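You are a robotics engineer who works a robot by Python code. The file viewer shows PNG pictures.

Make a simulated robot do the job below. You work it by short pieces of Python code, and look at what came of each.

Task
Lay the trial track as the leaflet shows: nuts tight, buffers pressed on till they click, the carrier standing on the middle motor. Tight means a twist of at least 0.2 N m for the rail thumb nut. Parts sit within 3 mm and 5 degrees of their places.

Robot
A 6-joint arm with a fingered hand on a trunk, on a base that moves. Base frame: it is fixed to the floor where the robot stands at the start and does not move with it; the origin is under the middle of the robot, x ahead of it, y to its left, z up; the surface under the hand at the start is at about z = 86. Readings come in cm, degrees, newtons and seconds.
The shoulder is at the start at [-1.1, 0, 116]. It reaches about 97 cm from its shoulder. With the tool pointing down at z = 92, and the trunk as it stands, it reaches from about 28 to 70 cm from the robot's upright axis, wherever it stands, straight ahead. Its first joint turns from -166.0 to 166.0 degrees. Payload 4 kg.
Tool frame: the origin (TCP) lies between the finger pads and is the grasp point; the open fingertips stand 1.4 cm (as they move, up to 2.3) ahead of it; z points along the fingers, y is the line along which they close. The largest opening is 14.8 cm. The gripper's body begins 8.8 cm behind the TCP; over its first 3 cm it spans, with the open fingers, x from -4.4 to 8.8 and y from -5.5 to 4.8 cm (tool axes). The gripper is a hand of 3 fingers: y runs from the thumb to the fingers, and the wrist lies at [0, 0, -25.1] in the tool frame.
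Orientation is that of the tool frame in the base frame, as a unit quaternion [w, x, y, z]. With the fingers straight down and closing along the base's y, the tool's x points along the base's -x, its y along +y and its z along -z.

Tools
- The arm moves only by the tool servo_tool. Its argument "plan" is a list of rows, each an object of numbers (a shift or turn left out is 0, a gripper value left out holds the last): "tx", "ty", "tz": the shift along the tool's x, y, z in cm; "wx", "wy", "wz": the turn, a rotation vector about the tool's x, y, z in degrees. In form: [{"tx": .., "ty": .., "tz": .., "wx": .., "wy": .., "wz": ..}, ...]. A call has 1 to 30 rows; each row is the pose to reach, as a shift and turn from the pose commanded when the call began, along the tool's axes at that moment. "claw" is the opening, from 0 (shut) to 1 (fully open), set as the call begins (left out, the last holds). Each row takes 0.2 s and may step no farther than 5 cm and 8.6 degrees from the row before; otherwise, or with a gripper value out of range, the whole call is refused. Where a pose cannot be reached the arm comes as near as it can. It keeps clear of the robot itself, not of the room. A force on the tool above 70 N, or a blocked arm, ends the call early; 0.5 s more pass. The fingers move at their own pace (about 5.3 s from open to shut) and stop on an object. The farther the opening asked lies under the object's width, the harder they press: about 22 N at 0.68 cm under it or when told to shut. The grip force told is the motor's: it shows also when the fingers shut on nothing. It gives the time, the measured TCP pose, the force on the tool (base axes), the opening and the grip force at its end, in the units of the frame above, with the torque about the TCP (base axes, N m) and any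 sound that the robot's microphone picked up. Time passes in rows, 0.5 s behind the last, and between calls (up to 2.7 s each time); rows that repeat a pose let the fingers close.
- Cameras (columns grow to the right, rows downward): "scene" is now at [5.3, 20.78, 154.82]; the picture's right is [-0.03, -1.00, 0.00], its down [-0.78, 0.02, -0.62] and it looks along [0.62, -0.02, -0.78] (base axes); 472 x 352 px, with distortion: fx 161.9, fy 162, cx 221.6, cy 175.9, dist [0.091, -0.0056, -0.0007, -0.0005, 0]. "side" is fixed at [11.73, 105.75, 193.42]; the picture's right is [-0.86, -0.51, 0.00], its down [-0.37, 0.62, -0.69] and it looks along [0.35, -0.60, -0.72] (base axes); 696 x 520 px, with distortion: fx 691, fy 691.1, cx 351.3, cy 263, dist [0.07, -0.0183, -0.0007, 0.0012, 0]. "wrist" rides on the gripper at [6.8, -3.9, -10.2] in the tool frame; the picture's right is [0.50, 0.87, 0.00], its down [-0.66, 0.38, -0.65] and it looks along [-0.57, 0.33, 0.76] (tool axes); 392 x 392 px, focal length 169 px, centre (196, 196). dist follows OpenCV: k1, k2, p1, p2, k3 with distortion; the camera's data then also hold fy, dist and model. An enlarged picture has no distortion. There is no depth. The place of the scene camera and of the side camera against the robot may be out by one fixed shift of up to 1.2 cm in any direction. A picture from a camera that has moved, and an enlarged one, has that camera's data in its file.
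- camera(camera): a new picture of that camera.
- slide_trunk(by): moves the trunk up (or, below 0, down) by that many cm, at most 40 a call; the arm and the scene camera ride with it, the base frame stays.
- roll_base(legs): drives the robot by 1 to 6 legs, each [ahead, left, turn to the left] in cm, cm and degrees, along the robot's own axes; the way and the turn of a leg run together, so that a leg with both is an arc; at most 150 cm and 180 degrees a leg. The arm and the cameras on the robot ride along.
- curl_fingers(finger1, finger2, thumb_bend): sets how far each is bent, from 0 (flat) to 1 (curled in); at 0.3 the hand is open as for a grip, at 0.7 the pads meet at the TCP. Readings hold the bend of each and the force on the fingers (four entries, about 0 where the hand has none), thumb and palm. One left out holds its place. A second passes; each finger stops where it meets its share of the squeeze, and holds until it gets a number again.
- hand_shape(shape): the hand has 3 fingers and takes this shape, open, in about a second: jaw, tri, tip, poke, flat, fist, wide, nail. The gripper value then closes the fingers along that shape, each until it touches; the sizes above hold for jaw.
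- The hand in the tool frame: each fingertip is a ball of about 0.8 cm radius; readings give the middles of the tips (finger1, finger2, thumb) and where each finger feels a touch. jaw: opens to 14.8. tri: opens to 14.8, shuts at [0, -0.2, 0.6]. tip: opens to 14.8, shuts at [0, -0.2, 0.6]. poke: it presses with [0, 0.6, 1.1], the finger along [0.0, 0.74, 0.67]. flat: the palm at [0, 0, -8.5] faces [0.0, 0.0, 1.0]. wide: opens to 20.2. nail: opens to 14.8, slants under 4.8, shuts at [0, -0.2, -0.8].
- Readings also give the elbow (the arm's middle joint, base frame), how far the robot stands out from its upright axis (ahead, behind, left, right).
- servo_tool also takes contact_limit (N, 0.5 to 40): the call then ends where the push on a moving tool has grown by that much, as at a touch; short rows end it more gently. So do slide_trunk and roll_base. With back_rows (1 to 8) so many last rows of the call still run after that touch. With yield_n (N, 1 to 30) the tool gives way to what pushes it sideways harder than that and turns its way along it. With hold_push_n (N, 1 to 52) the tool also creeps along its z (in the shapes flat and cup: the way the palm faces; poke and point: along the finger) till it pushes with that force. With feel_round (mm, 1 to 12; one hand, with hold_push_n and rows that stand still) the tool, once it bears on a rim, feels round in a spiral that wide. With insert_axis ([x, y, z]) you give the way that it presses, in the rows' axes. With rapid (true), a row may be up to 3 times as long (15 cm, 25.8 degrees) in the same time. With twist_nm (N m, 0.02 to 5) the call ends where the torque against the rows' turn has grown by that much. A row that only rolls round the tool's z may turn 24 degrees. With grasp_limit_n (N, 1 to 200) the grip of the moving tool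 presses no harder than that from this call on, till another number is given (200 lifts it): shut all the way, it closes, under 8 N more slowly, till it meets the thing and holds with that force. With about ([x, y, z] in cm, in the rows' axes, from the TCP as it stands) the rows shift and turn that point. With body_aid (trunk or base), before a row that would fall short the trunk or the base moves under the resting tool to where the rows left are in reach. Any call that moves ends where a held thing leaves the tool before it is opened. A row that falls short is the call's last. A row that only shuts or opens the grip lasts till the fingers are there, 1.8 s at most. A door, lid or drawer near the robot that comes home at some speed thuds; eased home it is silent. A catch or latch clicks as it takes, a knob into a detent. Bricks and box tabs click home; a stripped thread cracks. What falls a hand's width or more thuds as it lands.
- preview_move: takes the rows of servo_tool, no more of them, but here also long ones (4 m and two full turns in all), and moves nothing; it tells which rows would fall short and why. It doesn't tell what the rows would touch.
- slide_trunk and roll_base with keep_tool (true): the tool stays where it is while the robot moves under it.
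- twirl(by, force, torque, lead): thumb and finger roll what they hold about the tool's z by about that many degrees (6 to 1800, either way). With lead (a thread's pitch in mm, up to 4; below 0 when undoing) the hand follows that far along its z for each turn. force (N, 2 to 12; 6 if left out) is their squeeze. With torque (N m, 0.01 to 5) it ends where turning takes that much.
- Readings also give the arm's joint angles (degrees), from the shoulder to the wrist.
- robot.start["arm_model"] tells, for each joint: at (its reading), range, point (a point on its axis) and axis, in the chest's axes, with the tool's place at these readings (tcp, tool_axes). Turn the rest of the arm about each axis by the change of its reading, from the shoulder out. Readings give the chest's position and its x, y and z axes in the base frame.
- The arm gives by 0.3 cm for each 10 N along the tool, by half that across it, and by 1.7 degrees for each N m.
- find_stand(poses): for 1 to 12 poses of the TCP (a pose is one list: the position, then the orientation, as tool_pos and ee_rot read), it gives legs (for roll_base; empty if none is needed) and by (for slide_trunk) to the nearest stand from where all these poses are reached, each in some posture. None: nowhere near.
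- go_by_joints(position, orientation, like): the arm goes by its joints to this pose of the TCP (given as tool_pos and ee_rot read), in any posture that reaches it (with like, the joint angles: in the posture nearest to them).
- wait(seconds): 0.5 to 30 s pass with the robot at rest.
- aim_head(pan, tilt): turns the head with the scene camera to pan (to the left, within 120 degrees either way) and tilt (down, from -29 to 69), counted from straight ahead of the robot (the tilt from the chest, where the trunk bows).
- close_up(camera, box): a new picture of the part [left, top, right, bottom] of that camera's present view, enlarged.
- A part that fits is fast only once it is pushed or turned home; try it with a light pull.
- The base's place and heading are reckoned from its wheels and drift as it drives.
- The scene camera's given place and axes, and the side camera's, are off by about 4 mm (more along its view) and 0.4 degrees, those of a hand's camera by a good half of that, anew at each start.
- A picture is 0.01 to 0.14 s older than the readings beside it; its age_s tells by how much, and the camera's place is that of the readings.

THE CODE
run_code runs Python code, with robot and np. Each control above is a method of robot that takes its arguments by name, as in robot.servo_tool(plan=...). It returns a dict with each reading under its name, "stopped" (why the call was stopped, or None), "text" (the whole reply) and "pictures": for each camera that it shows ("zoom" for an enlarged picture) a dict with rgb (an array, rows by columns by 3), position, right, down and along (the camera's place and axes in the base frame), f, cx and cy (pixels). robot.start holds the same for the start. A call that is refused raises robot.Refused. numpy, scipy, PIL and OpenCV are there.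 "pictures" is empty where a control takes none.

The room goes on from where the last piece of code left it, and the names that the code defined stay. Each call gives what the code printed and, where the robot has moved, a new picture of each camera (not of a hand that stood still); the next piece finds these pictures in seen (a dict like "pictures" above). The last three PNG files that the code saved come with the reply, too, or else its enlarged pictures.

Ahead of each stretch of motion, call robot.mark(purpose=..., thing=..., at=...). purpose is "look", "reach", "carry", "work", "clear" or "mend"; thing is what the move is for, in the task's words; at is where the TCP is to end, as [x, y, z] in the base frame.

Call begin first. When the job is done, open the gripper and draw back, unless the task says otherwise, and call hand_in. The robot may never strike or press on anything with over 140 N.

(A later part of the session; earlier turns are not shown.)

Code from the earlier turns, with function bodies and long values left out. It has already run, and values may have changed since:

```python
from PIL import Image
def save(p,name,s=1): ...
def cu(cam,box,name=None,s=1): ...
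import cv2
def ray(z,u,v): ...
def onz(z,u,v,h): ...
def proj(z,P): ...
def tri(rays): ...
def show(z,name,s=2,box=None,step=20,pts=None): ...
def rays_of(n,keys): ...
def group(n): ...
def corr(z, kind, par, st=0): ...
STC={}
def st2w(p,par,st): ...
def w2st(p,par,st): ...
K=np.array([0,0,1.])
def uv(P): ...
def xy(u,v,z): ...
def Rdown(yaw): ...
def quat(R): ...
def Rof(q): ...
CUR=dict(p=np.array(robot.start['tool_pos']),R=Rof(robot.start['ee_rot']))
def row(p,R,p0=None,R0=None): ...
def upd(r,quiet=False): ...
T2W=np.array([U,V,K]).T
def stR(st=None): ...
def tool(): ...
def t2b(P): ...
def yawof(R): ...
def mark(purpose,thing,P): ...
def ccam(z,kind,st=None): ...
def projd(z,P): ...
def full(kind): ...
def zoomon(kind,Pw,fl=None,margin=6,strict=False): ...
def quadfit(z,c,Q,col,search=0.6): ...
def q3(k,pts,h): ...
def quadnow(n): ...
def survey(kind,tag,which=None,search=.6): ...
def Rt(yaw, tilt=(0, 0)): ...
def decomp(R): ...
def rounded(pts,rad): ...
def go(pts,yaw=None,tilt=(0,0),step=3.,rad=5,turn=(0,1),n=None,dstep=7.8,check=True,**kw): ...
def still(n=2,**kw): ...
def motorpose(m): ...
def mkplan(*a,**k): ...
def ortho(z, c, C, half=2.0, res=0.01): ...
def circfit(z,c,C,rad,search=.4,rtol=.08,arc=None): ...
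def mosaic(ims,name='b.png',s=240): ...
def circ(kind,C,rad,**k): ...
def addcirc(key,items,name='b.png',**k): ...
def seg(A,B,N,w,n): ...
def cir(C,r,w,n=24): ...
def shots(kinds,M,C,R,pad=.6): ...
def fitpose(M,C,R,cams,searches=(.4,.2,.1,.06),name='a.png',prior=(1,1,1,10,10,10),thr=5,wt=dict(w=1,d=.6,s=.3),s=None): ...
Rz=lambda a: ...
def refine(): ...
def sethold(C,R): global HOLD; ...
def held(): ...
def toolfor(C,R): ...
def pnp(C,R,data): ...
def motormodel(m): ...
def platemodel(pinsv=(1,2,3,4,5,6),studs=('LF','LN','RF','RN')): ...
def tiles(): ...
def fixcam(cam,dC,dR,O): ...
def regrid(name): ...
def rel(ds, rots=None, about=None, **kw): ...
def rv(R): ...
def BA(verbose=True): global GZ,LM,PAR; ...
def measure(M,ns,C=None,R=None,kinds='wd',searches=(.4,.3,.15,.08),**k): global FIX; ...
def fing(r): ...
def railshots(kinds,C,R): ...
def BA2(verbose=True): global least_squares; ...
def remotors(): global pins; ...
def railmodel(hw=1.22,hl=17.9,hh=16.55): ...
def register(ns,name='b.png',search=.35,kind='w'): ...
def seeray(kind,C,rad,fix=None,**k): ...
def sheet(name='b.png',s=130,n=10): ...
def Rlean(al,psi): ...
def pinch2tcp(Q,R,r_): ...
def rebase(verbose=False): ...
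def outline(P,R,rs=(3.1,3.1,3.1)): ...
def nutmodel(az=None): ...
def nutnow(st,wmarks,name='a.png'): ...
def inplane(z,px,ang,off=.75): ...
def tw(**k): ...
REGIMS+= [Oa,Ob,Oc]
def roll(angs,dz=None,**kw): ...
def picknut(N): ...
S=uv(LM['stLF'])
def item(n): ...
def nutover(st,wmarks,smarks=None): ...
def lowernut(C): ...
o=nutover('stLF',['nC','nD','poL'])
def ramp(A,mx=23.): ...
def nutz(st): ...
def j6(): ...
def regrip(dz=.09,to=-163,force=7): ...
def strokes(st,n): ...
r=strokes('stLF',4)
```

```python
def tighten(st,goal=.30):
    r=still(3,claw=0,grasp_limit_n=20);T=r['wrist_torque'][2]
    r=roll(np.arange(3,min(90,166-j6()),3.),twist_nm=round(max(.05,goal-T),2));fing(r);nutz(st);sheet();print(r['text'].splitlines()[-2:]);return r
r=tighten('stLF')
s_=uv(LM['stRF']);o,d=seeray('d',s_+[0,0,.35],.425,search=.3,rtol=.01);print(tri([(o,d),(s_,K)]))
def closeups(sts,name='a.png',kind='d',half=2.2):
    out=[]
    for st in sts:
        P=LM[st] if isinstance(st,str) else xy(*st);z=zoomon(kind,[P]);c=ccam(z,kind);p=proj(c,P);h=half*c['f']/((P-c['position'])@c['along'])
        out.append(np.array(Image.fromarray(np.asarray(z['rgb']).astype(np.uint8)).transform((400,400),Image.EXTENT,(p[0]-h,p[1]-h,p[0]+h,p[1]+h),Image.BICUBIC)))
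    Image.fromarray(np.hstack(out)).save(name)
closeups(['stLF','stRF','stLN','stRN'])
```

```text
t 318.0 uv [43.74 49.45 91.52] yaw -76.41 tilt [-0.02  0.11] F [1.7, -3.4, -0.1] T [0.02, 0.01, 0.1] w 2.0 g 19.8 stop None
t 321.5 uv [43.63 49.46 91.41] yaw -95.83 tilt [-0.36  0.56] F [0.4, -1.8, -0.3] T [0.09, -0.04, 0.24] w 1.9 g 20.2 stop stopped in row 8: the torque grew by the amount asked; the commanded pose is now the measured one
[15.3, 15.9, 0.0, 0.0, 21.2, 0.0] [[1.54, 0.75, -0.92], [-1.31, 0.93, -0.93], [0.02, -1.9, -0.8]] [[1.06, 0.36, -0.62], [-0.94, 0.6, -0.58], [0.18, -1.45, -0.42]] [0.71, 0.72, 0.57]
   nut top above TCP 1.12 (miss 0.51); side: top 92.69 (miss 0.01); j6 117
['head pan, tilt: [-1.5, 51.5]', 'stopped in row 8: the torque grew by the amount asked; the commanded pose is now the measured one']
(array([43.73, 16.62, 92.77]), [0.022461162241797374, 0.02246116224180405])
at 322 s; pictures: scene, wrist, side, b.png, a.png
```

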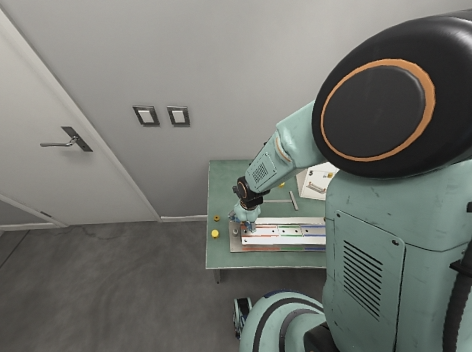

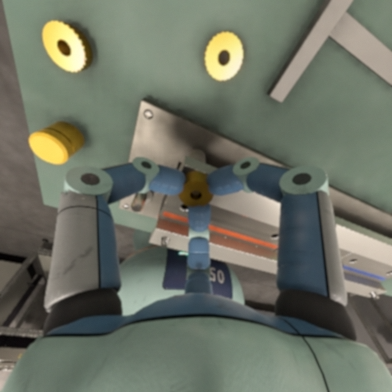

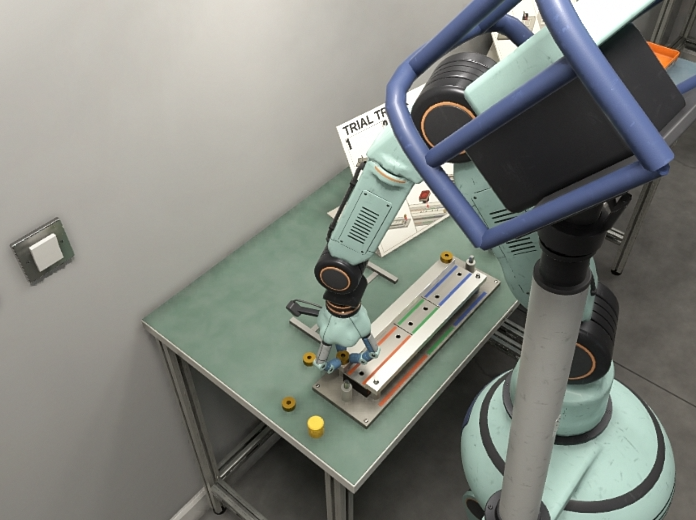

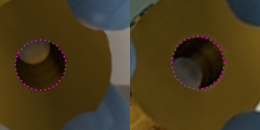

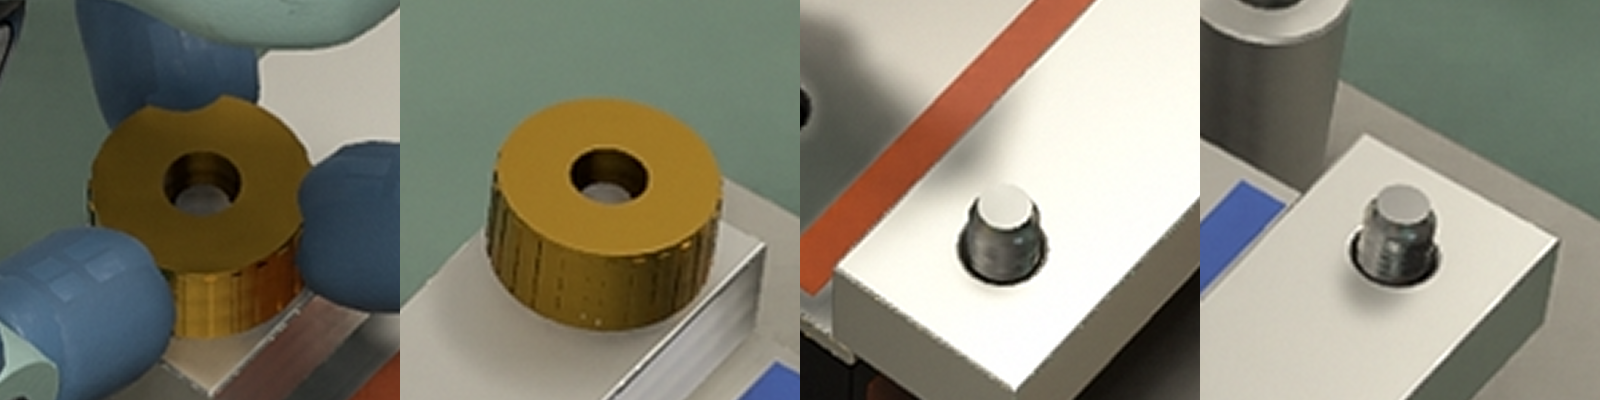

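```python
z0=zoomon('w',[xy(*S)])
r=roll(np.arange(2,22,2.),twist_nm=.1);fing(r)
z1=zoomon('w',[xy(*S)]);Image.fromarray(np.hstack([z0['rgb'],z1['rgb']]).astype(np.uint8)).resize((1254,627)).save('a.png')
```

```text
t 324.7 uv [43.63 49.69 91.67] yaw -115.58 tilt [-0.08  0.24] F [0.3, 3.4, -0.7] T [-0.1, 0.0, 0.21] w 1.89 g 20.3 stop None
[20.0, 16.9, 0.0, 0.1, 12.8, 0.0] [[1.67, 0.72, -0.71], [-1.55, 0.56, -0.97], [-0.03, -1.88, -0.94]] [[1.05, 0.67, -0.35], [-0.96, 0.22, -0.62], [0.02, -1.16, -0.84]] [0.7, 0.72, 0.58]
at 325 s; pictures: scene, wrist, side, a.png
```

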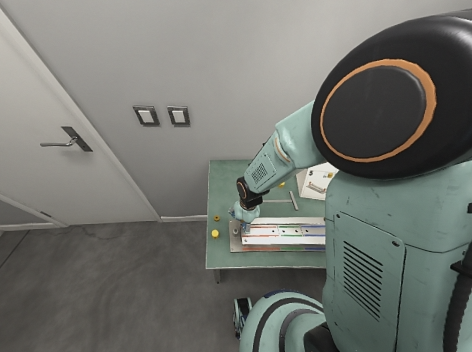

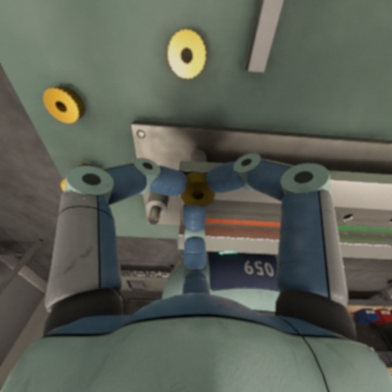

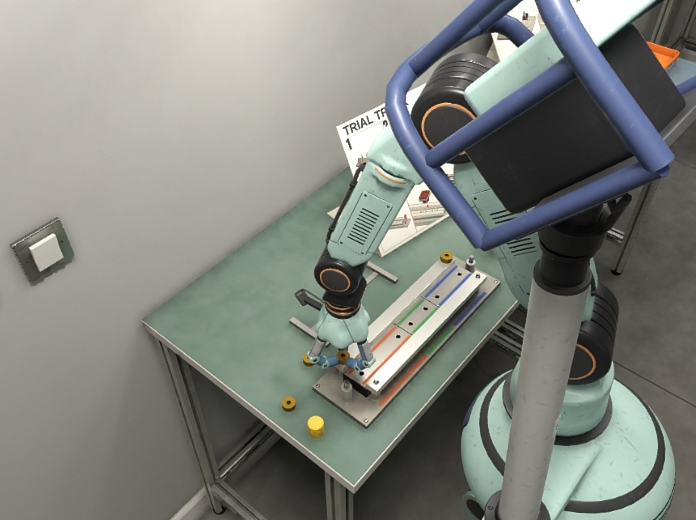

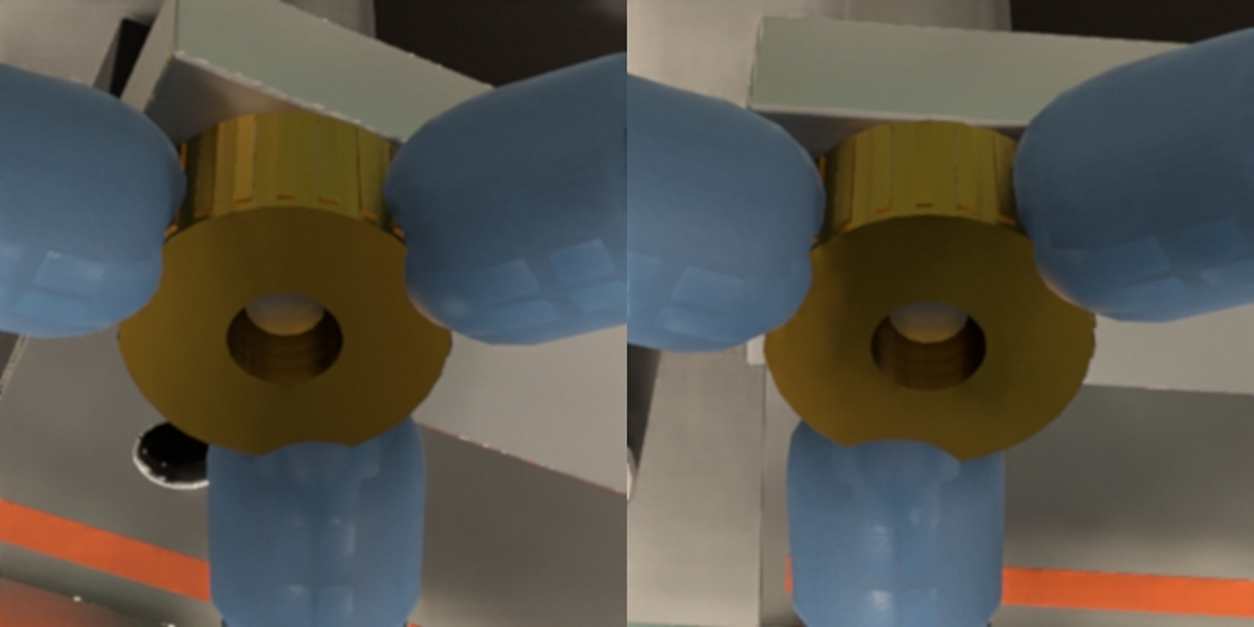

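```python
def unroll(st,kind='w'):
    S=uv(LM[st]);refine();C=S+[0,0,.38];z=zoomon(kind,[xy(*C)]);c=ccam(z,kind);C=circfit(z,c,C,.425,search=.4,rtol=.01)[0]
    th=np.radians(np.arange(-180,180,.2));h=np.arange(.1,-1.3,-.01);H,T=np.meshgrid(h,th,indexing='ij')
    P=(C+np.stack([1.24*np.cos(T),1.24*np.sin(T),H],-1))@T2W.T;p=proj(c,P.reshape(-1,3)).reshape(*H.shape,2).astype(np.float32)
    return cv2.remap(np.asarray(z['rgb']).astype(np.uint8),p[...,0],p[...,1],cv2.INTER_CUBIC)
def showun(us,az,name='a.png'):
    i=(np.arange(-250,250)+int((az+180)*5))%1800;im=np.vstack([u[:,i] for u in us]);im=np.clip(im*1.6,0,255).astype(np.uint8)
    Image.fromarray(im).resize((1000,im.shape[0]*3//2)).save(name)
us=[unroll('stLF')]
r=roll([0,0,2,4,6],claw=0,grasp_limit_n=200);fing(r);us.append(unroll('stLF'));showun(us,0)
```

```text
t 326.0 uv [43.67 49.72 91.67] yaw -121.92 tilt [-0.16  0.38] F [1.4, 5.3, 3.2] T [-0.1, 0.03, 0.22] w 1.9 g 21.9 stop None
[21.7, 20.5, 0.1, 0.0, 14.1, 0.1] [[1.73, 0.65, -0.87], [-1.56, 0.71, -0.86], [0.05, -1.67, -0.84]] [[1.07, 0.58, -0.21], [-1.16, 0.31, -0.46], [-0.08, -1.19, -0.64]] [0.7, 0.71, 0.58]
at 326 s; pictures: scene, wrist, side, a.png
```

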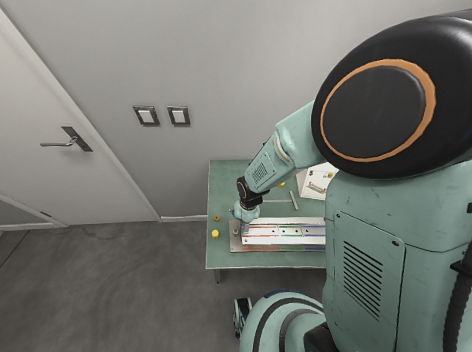

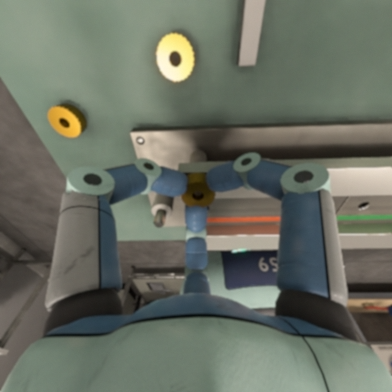

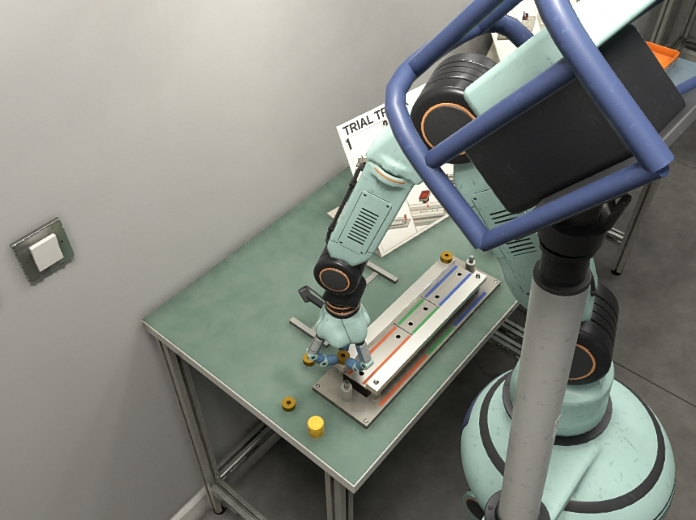

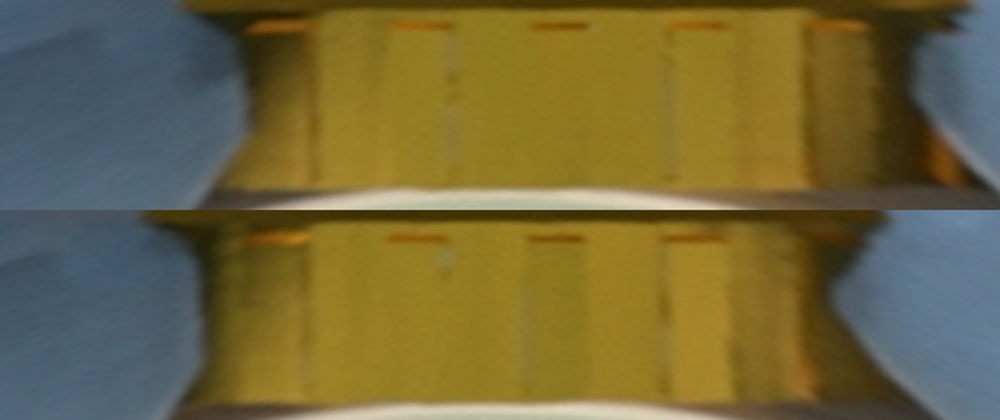

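```python
P0=tool()[0];mark('reach','rail thumb nut',S+[0,0,.75])
r=still(1,claw=.27)
r=go([[S[0],S[1],95.2]],yaw=-95,step=1.5,turn=(0,1))
r=upd(robot.hand_shape(shape='tip'))
r=go([[S[0],S[1],94.3]],yaw=-25,n=18,claw=.26);fing(r)
def ontonut(st):
    S=uv(LM[st]);refine();Ns=circ('w',S+[0,0,.38],.425,rtol=.02)[0];P0,R0=tool();d=Ns-P0-R0@[.08,.06,0];print('d',d)
    assert np.hypot(*d[:2])<.6
    h=P0[2]-93.05
    return rel([[d[0],d[1],-z] for z in list(np.arange(.2,h-.3,.4))+list(h+np.array([-.2,0,.15,.3,.45]))],contact_limit=2.5)
r=ontonut('stLF');fing(r)
r=still(1,claw=0,grasp_limit_n=16);r=still(2);fing(r)
us=[unroll('stLF')];show(zoomon('w',[xy(*S)]),'a.png',1.5,step=0)
```

```text
t 327.8 uv [43.68 49.72 91.54] yaw -121.92 tilt [-0.16  0.38] F [0.3, 0.2, 0.1] T [-0.03, 0.03, 0.04] w 4.17 g 0.1 stop None
t 329.0 uv [43.76 49.57 95.18] yaw -95.14 tilt [-0.23 -0.01] F [-1.7, -0.6, 0.2] T [0.03, -0.01, 0.0] w 4.04 g 0.0 stop None
t 329.9 uv [43.76 49.57 95.16] yaw -95.26 tilt [-0.46 -0.02] F [0.3, 0.1, -0.3] T [-0.01, -0.04, -0.02] w 14.42 g 0.0 stop None
t 333.8 uv [43.73 49.84 94.37] yaw -25.32 tilt [ 0.32 -0.04] F [0.6, 0.2, 0.9] T [-0.01, 0.0, -0.01] w 3.76 g 0.1 stop None
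[0.0, 0.0, 0.0, 0.0, 0.0, 0.1] [[2.33, 1.41, 0.63], [-2.25, 1.36, 0.63], [-0.03, -2.69, 0.58]] None [0.6, 0.6, 0.6]
d [-0.09 -0.15 -1.63]
t 335.5 uv [43.61 49.52 93.25] yaw -24.91 tilt [ 0.3 -0.2] F [-0.1, -0.6, 1.6] T [-0.02, 0.03, 0.0] w 3.78 g 0.0 stop stopped in row 6: the force on the tool changed by as much as was asked; the commanded pose now lies on the row's line, as far along as the tool got
[0.0, 0.9, 0.1, 0.0, 0.0, 0.0] [[2.33, 1.41, 0.63], [-2.25, 1.36, 0.63], [-0.03, -2.69, 0.58]] [None, [-2.39, 1.07, 1.48], None] [0.6, 0.6, 0.6]
t 337.2 uv [43.61 49.56 93.23] yaw -24.76 tilt [ 0.32 -0.04] F [-0.1, -0.2, -0.1] T [-0.01, 0.0, 0.06] w 1.81 g 11.2 stop None
t 337.8 uv [43.61 49.56 93.23] yaw -24.76 tilt [ 0.32 -0.04] F [-0.1, 0.1, -0.4] T [0.01, -0.03, 0.04] w 1.88 g 11.4 stop None
[12.6, 10.3, 0.0, 0.0, 10.8, 0.0] [[1.6, 0.96, 0.66], [-1.27, 0.81, 0.59], [-0.04, -1.7, 0.64]] [[1.07, 0.82, 0.55], [-0.94, 0.52, 0.51], [0.02, -1.19, 0.65]] [0.64, 0.66, 0.65]
at 338 s; pictures: scene, wrist, side, a.png
```

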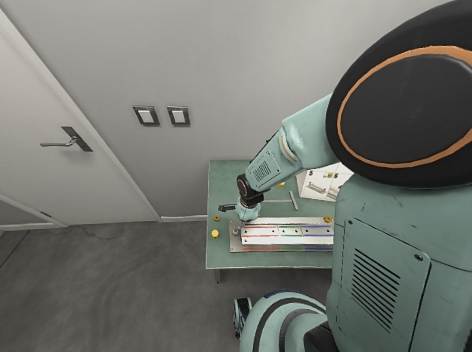

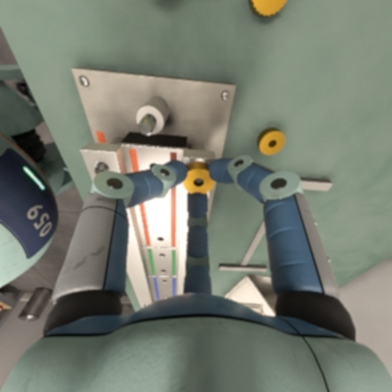

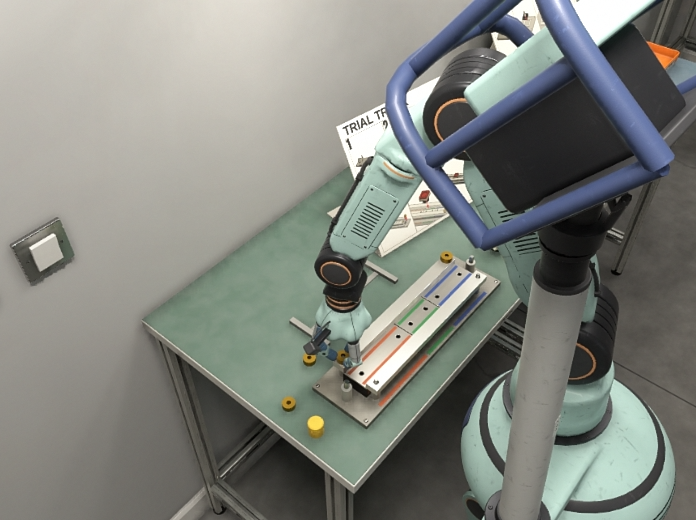

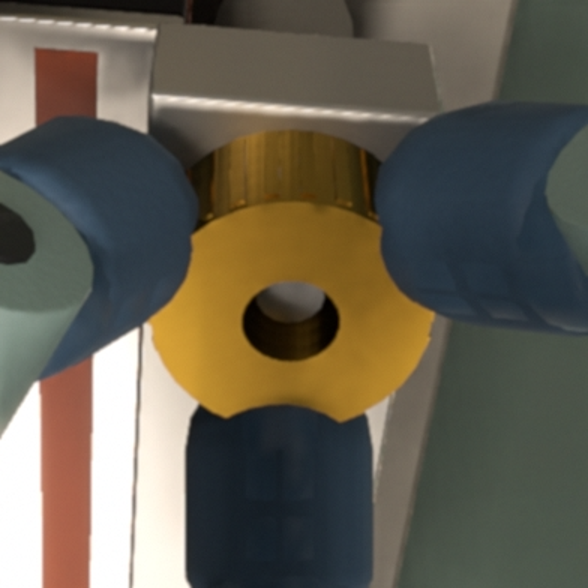

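```python
mark('work','rail thumb nut',tool()[0])
r=roll(np.arange(2.5,26,2.5),twist_nm=.31);fing(r);us.append(unroll('stLF'));showun(us,85)
show(zoomon('w',[xy(*S)]),'b.png',1.5,step=0)
```

```text
t 340.5 uv [43.62 49.52 93.21] yaw -49.82 tilt [0.1  0.05] F [0.1, -0.1, 0.5] T [0.05, 0.0, 0.26] w 1.76 g 15.1 stop None
[14.1, 14.9, 0.0, 0.0, 17.1, 0.0] [[1.52, 0.91, 0.63], [-1.16, 1.03, 0.4], [-0.04, -1.7, 0.64]] [[1.11, 0.65, 0.53], [-0.78, 0.61, 0.44], [-0.02, -1.15, 0.63]] [0.65, 0.67, 0.65]
at 341 s; pictures: scene, wrist, side, a.png, b.png
```

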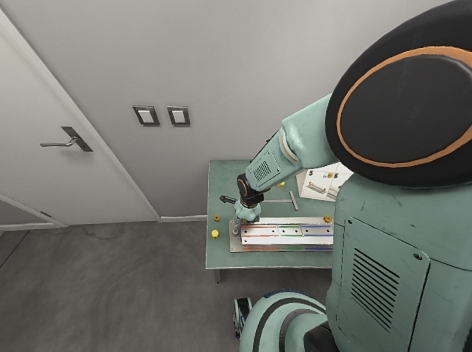

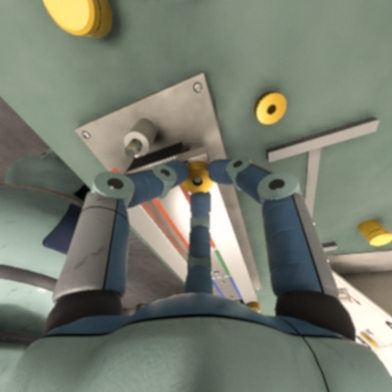

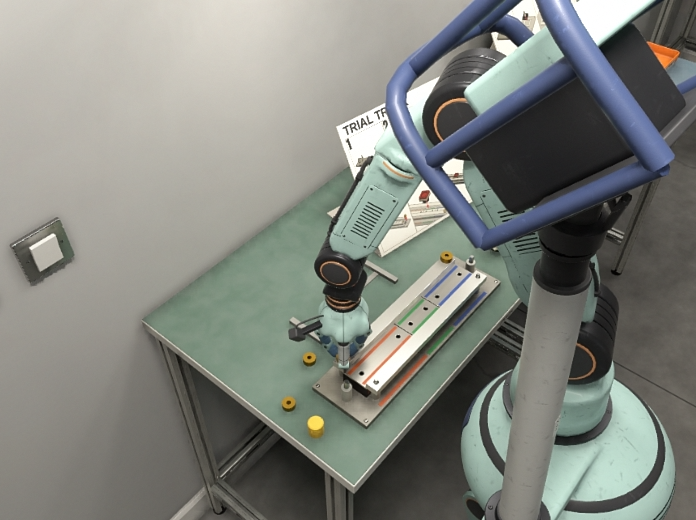

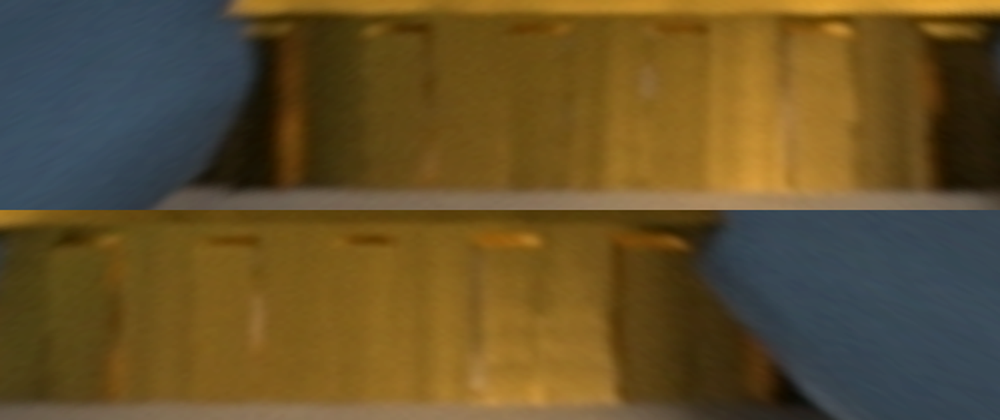

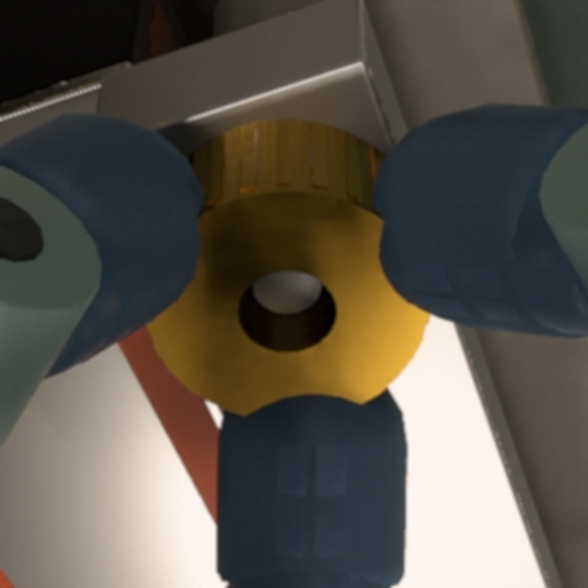

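```python
r=roll([0,0,2.5,5,7.5,10],claw=0,grasp_limit_n=200,twist_nm=.13);fing(r);us.append(unroll('stLF'));showun(us[1:],65)
```

```text
t 342.5 uv [43.64 49.61 93.19] yaw -59.10 tilt [0. 0.] F [-0.3, -3.8, -0.4] T [-0.01, -0.01, 0.3] w 1.79 g 21.7 stop None
[16.8, 23.9, 0.1, 0.1, 24.1, 0.0] [[1.29, 0.77, 0.61], [-1.26, 0.71, 0.46], [-0.04, -1.7, 0.64]] [[0.85, 0.69, 0.59], [-0.9, 0.46, 0.54], [0.05, -1.2, 0.58]] [0.66, 0.67, 0.65]
at 343 s; pictures: scene, wrist, side, a.png
```

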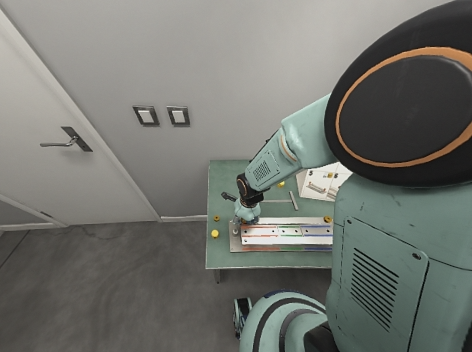

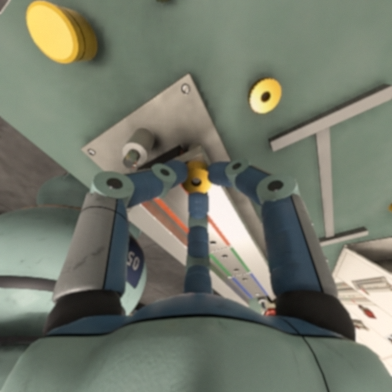

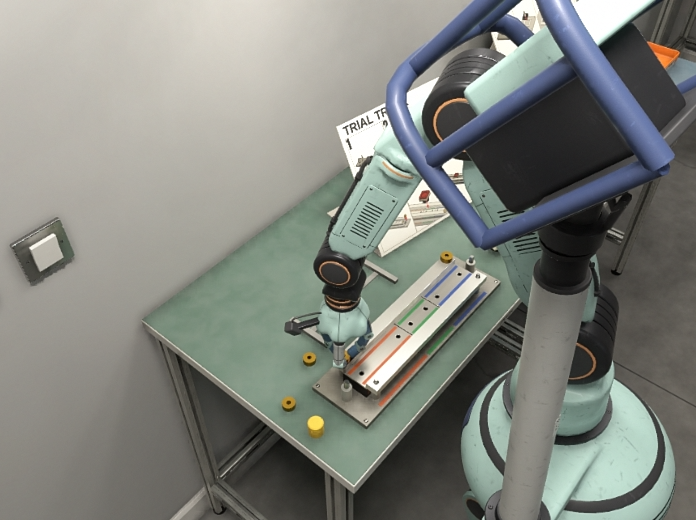

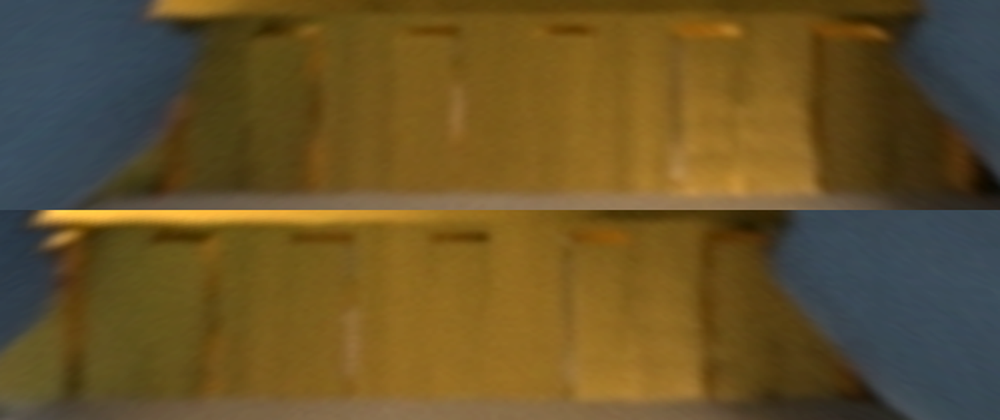

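```python
P0=tool()[0];mark('clear','rail thumb nut',P0+[0,0,2])
r=still(1,claw=.26);assert max(r['finger forces'])<1.5
N=uv(LM['nC']);mark('reach','rail thumb nut',N+[0,0,.4])
r=go([P0+[0,0,2.6],[N[0],N[1],95.8],[N[0],N[1],94]],yaw=0,rad=1.2,step=1.6,turn=(.15,.95))
r=robot.roll_base(legs=[[-7.5,0,0]],keep_tool=True)
STN=3;STC[3]=r['robot x, y, heading'][:2];c1=st2w([*STC[3],0],PAR,2);PAR['st3']=np.array([c1[0]-STC[3][0],c1[1]-STC[3][1],PAR['st2'][2]])
upd(r);print(r['robot x, y, heading']);show(full('w'),'a.png',2,step=0)
```

```text
t 343.7 uv [43.72 49.58 93.2 ] yaw -59.91 tilt [ 0.15 -0.07] F [-0.4, -0.6, 0.4] T [0.03, -0.01, -0.02] w 3.87 g 0.0 stop None
t 346.5 uv [51.09 50.98 93.93] yaw -0.17 tilt [0.15 0.18] F [0.6, 0.1, -0.8] T [-0.02, 0.01, -0.01] w 3.84 g 0.0 stop None
t 348.8 uv [50.95 50.96 94.02] yaw -0.33 tilt [0.15 0.17] F [0.1, 0.8, 0.4] T [0.0, 0.0, 0.0] w 3.84 g 0.1 stop None
[9.76, 37.22, -9.9]
at 349 s; pictures: scene, wrist, side, a.png
```

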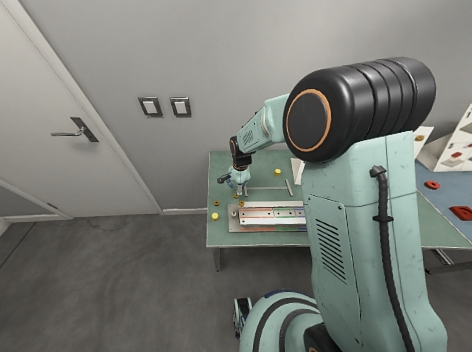

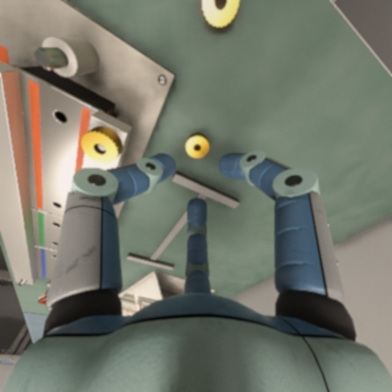

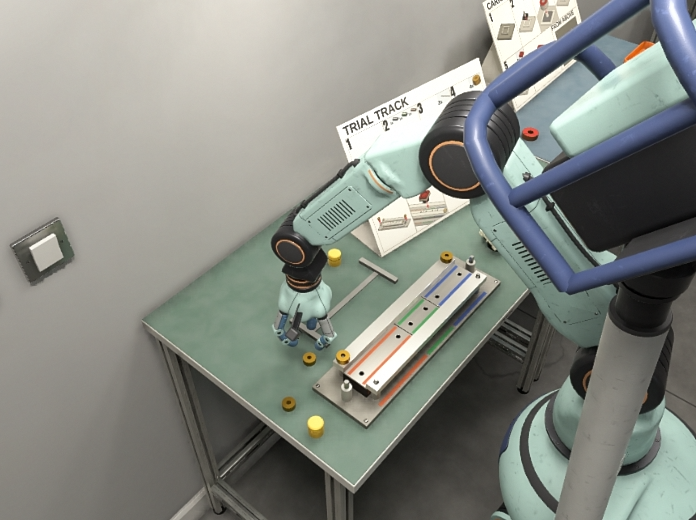

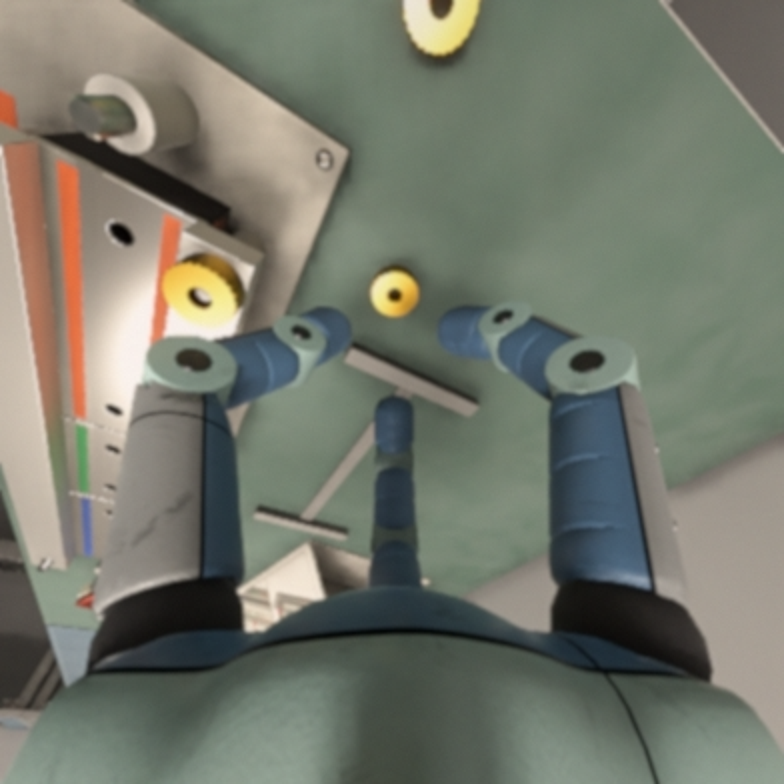

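```python
addcirc('w8',dict(nC=.425,poL=.37),search=.6,rtol=.02,name='b.png');addcirc('s8',dict(nC=.425,nD=.425,uB=1.15),search=.6,name='c.png')
rebase()
def picknut(N,yaw):
    refine();Ns=circ('w',N,.425,rtol=.02)[0]
    r=go([[Ns[0],Ns[1],89.3]],yaw=yaw,step=1.,turn=(0,.6))
    refine();Ns=circ('w',N,.425,rtol=.02)[0];P0,R0=tool();d=Ns-P0-R0@[.08,.06,0];h=P0[2]-87.55;print('d',d)
    zs=list(np.arange(.4,h-.6,.4))+list(h+np.array([-.45,-.2,0,.2,.4,.6]))
    r=rel([[d[0],d[1],-z] for z in zs],contact_limit=2.5);assert tool()[0][2]<87.95
    r=still(1,claw=0,grasp_limit_n=7);fing(r);assert 1.7<r['width']<2.4
    refine();Ns=circ('w',N,.425,rtol=.02)[0];sethold(Ns,np.eye(3))
picknut(uv(LM['nC']),60)
show(zoomon('w',[xy(*held()[0])]),'a.png',1.5,step=0)
```

```text
nC [51.11 51.12 87.14] d [-0.05  0.06  0.  ] r 0.42
poL [39.91 53.41 92.14] d [-0.04  0.1   0.  ] r 0.38
nC [51.08 51.06 87.14] d [-0.09  0.01  0.  ] r 0.42
nD [47.27 60.82 87.14] d [-0.08 -0.01  0.  ] r 0.42
uB [64.68 27.9  88.89] d [ 0.02 -0.05  0.  ] r 1.21
{'st1': array([-0.19, -0.05,  0.4 ]), 'st2': array([-0.24, -0.01,  0.51]), 'st3': array([-0.18, -0.16,  0.53])}
t 352.0 uv [51.14 51.01 89.23] yaw 59.94 tilt [0.04 0.23] F [-0.1, -0.2, -0.7] T [0.0, 0.0, 0.0] w 3.84 g 0.1 stop None
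d [ 0.06 -0.05 -2.09]
t 353.9 uv [51.27 51.07 87.53] yaw 59.94 tilt [0.04 0.23] F [0.5, 0.2, 0.7] T [-0.02, -0.02, 0.01] w 3.82 g 0.0 stop stopped in row 7: the force on the tool changed by as much as was asked; the commanded pose now lies on the row's line, as far along as the tool got
t 355.4 uv [51.27 51.07 87.53] yaw 59.94 tilt [0.04 0.23] F [-0.2, 0.3, -0.2] T [0.05, -0.01, -0.04] w 1.87 g 6.4 stop None
[6.3, 5.5, 0.0, 0.0, 5.5, 0.0] [[1.46, 0.88, 0.62], [-1.35, 0.81, 0.55], [-0.04, -1.79, 0.6]] [[1.07, 0.65, 0.8], [-1.0, 0.43, 0.57], [0.01, -1.26, 0.58]] [0.65, 0.65, 0.64]
in hand [-0.02 -0.12  0.39]
at 355 s; pictures: scene, wrist, side, b.png, c.png, a.png
```

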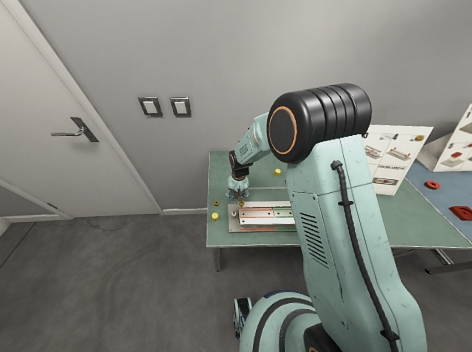

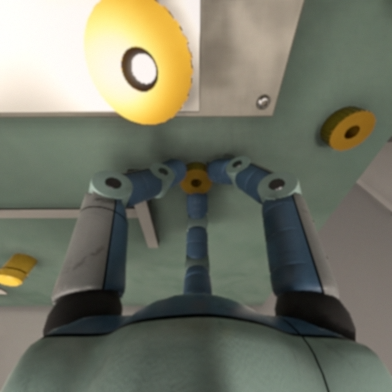

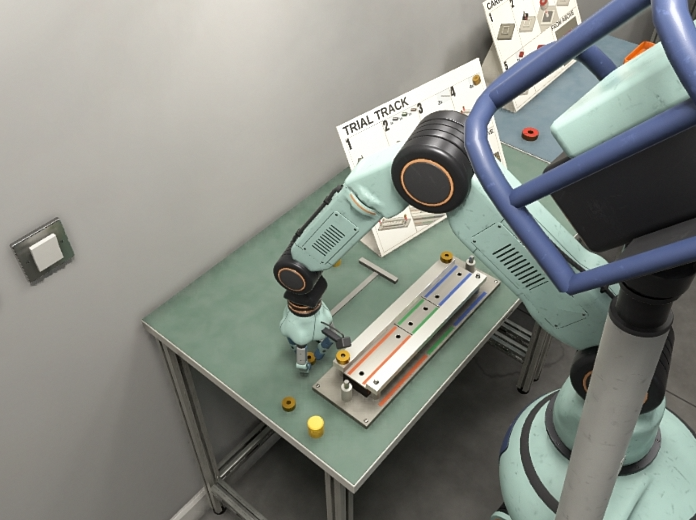

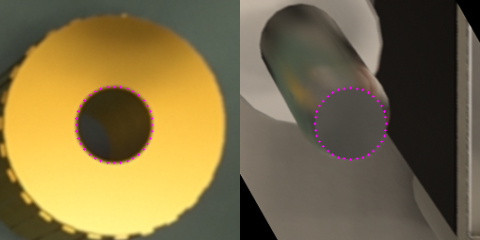

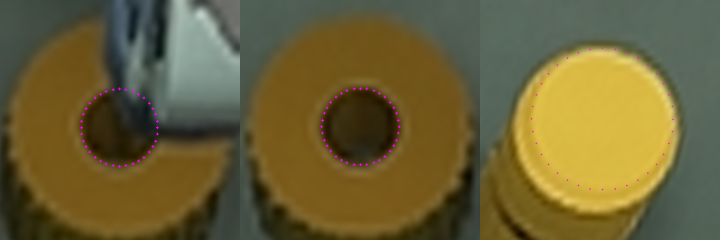

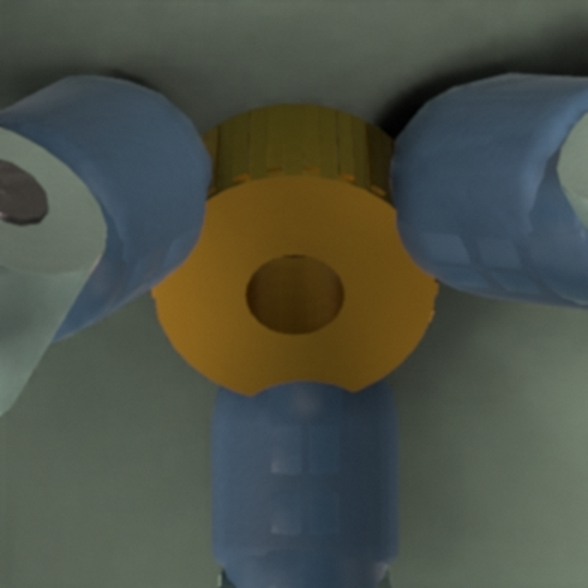

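```python
S=uv(LM['stRN']);P0,R0=tool();P=S+[0,0,2.1]
mark('carry','rail thumb nut',S+[0,0,1.3])
r=go([P0+[0,0,9.3],P+[.8,1.8,2.2],P],yaw=115,rad=3.5,step=2.6,turn=(.2,.93));fing(r);print(r['joint angles'])
show(full('w'),'a.png',2,step=0)
```

```text
t 360.1 uv [36.18 16.53 94.63] yaw 115.22 tilt [ 0.1  -0.33] F [-0.7, -0.1, -1.5] T [0.04, 0.01, -0.01] w 1.96 g 6.8 stop None
[6.1, 5.2, 0.0, 0.0, 6.5, 0.1] [[1.45, 0.77, 0.57], [-1.5, 0.77, 0.56], [-0.04, -1.79, 0.6]] [[0.98, 0.64, 0.55], [-1.06, 0.53, 0.56], [-0.14, -1.18, 0.59]] [0.65, 0.65, 0.64]
[33.2, 21.7, 0.0, 125.4, 5.1, 28.6, -152.6]
at 360 s; pictures: scene, wrist, side, a.png
```

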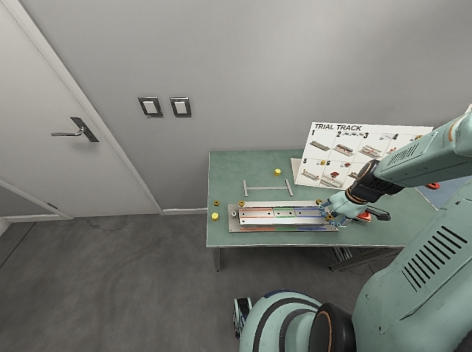

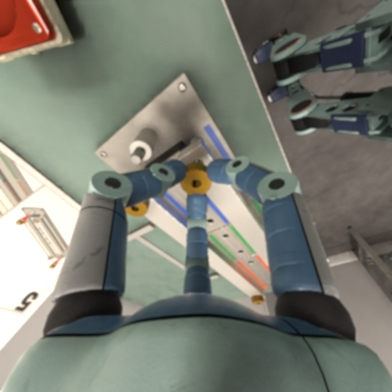

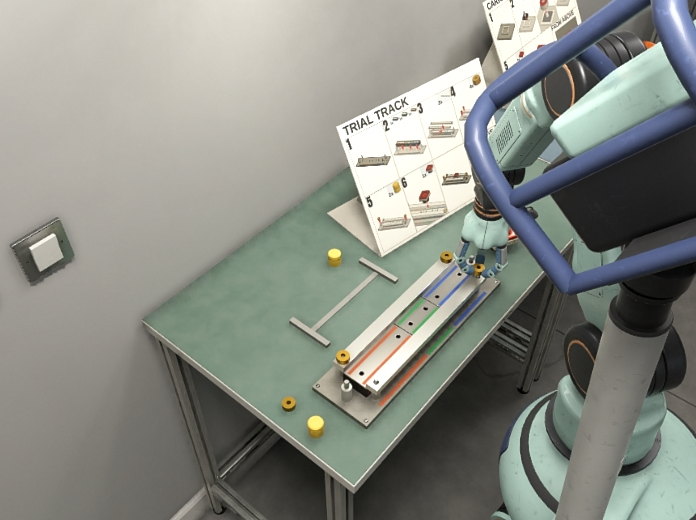

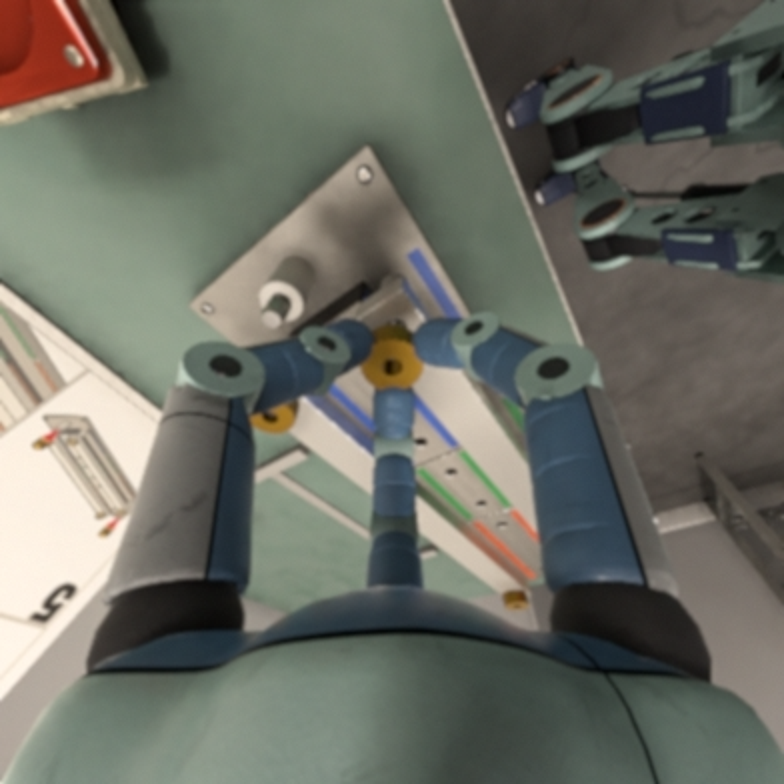

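```python
refine();C,R=held();fw=register(['poR','MbL','MgR','MgL'],'b.png',search=.4);REGIMS.clear()
NM=nutmodel();cams=[fixcam(c_,*fw) for c_ in shots('wd',NM,C,R)]
Image.fromarray(np.hstack([cv2.resize(np.asarray(z['rgb']).astype(np.uint8),None,fx=560/z['rgb'].shape[0],fy=560/z['rgb'].shape[0],interpolation=cv2.INTER_CUBIC) for k,z,c in cams])).save('a.png')
```

```text
reg w [-0.11 -0.22  0.16 -0.06 -0.   -0.  ] {'poR': 0.01, 'MbL': 0.02, 'MgR': 0.01, 'MgL': 0.02}
at 360 s; pictures: b.png, a.png
```

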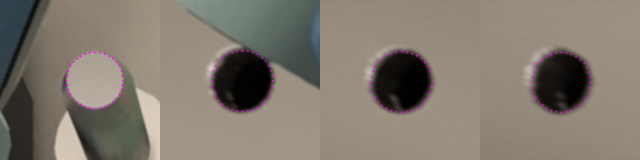

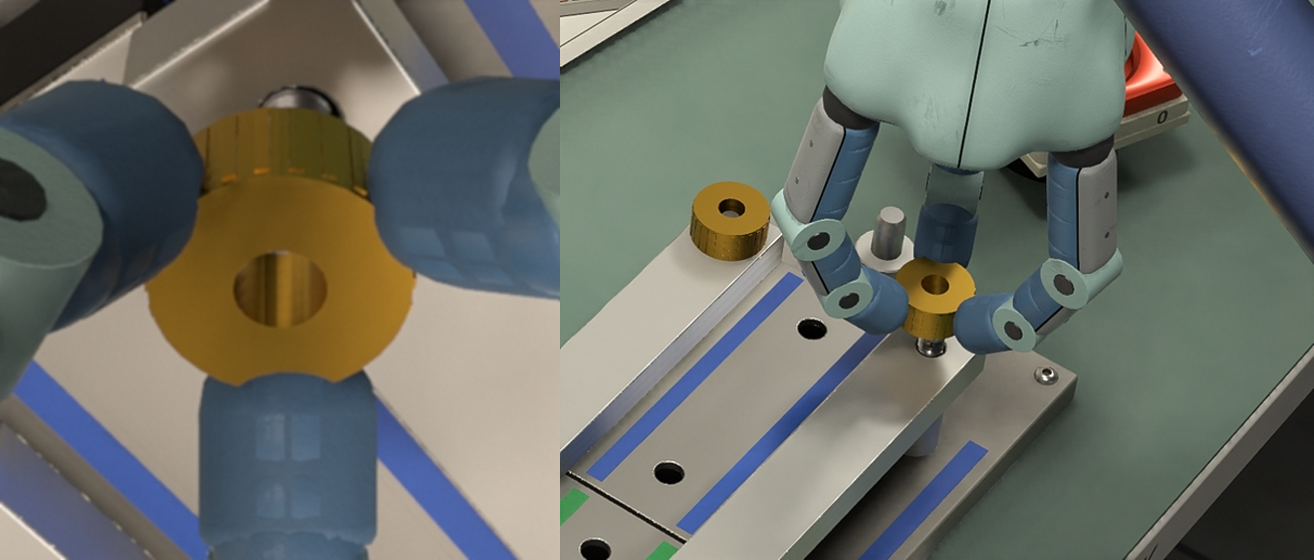

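```python
WM=['poR','MgR','MgL'];o=nutover('stRN',WM)
Cn,Rn=fitpose(NM,o['d'],np.eye(3),cams,searches=(.1,.06),prior=(1,1,1,5,5,.01),name=None)
assert np.abs(rv(Rn)).max()<3.5 and np.linalg.norm(o['d']-o['h'])<.3
lowernut(o['d']);o=nutover('stRN',WM)
```

```text
reg w [-0.09 -0.22  0.13  0.    0.01  0.04] {'poR': 0.01, 'MgR': 0.02, 'MgL': 0.01}
by hold [36.35 16.66 94.11]
wd [36.29 16.6  94.19] 0.025
wD [36.29 16.6  94.19] 0.027
stud [36.06 16.6  92.35]
wd C [36.32 16.6  94.18] rot [-1.54  0.69  0.  ] inl 114 / 200
t 362.2 uv [35.98 16.56 93.75] yaw 115.10 tilt [ 0.1  -0.33] F [-0.2, -0.7, -2.2] T [0.0, -0.01, 0.04] w 1.96 g 7.1 stop stopped in row 8: the force on the tool changed by as much as was asked; the commanded pose now lies on the row's line, as far along as the tool got
[6.3, 6.3, 0.1, 0.0, 6.6, 0.0] [[1.45, 0.77, 0.57], [-1.5, 0.77, 0.56], [-0.04, -1.79, 0.6]] [[0.96, 0.5, 0.55], [-1.02, 0.54, 0.6], [-0.12, -1.34, 0.5]] [0.65, 0.65, 0.64]
reg w [-0.12 -0.17  0.18  0.12 -0.01 -0.09] {'poR': 0.01, 'MgR': 0.02, 'MgL': 0.01}
by hold [36.16 16.61 93.16]
wd [36.09 16.56 93.23] 0.039
wD [36.08 16.55 93.23] 0.043
stud [36.06 16.6  92.35]
at 362 s; pictures: scene, wrist, side, b.png
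```

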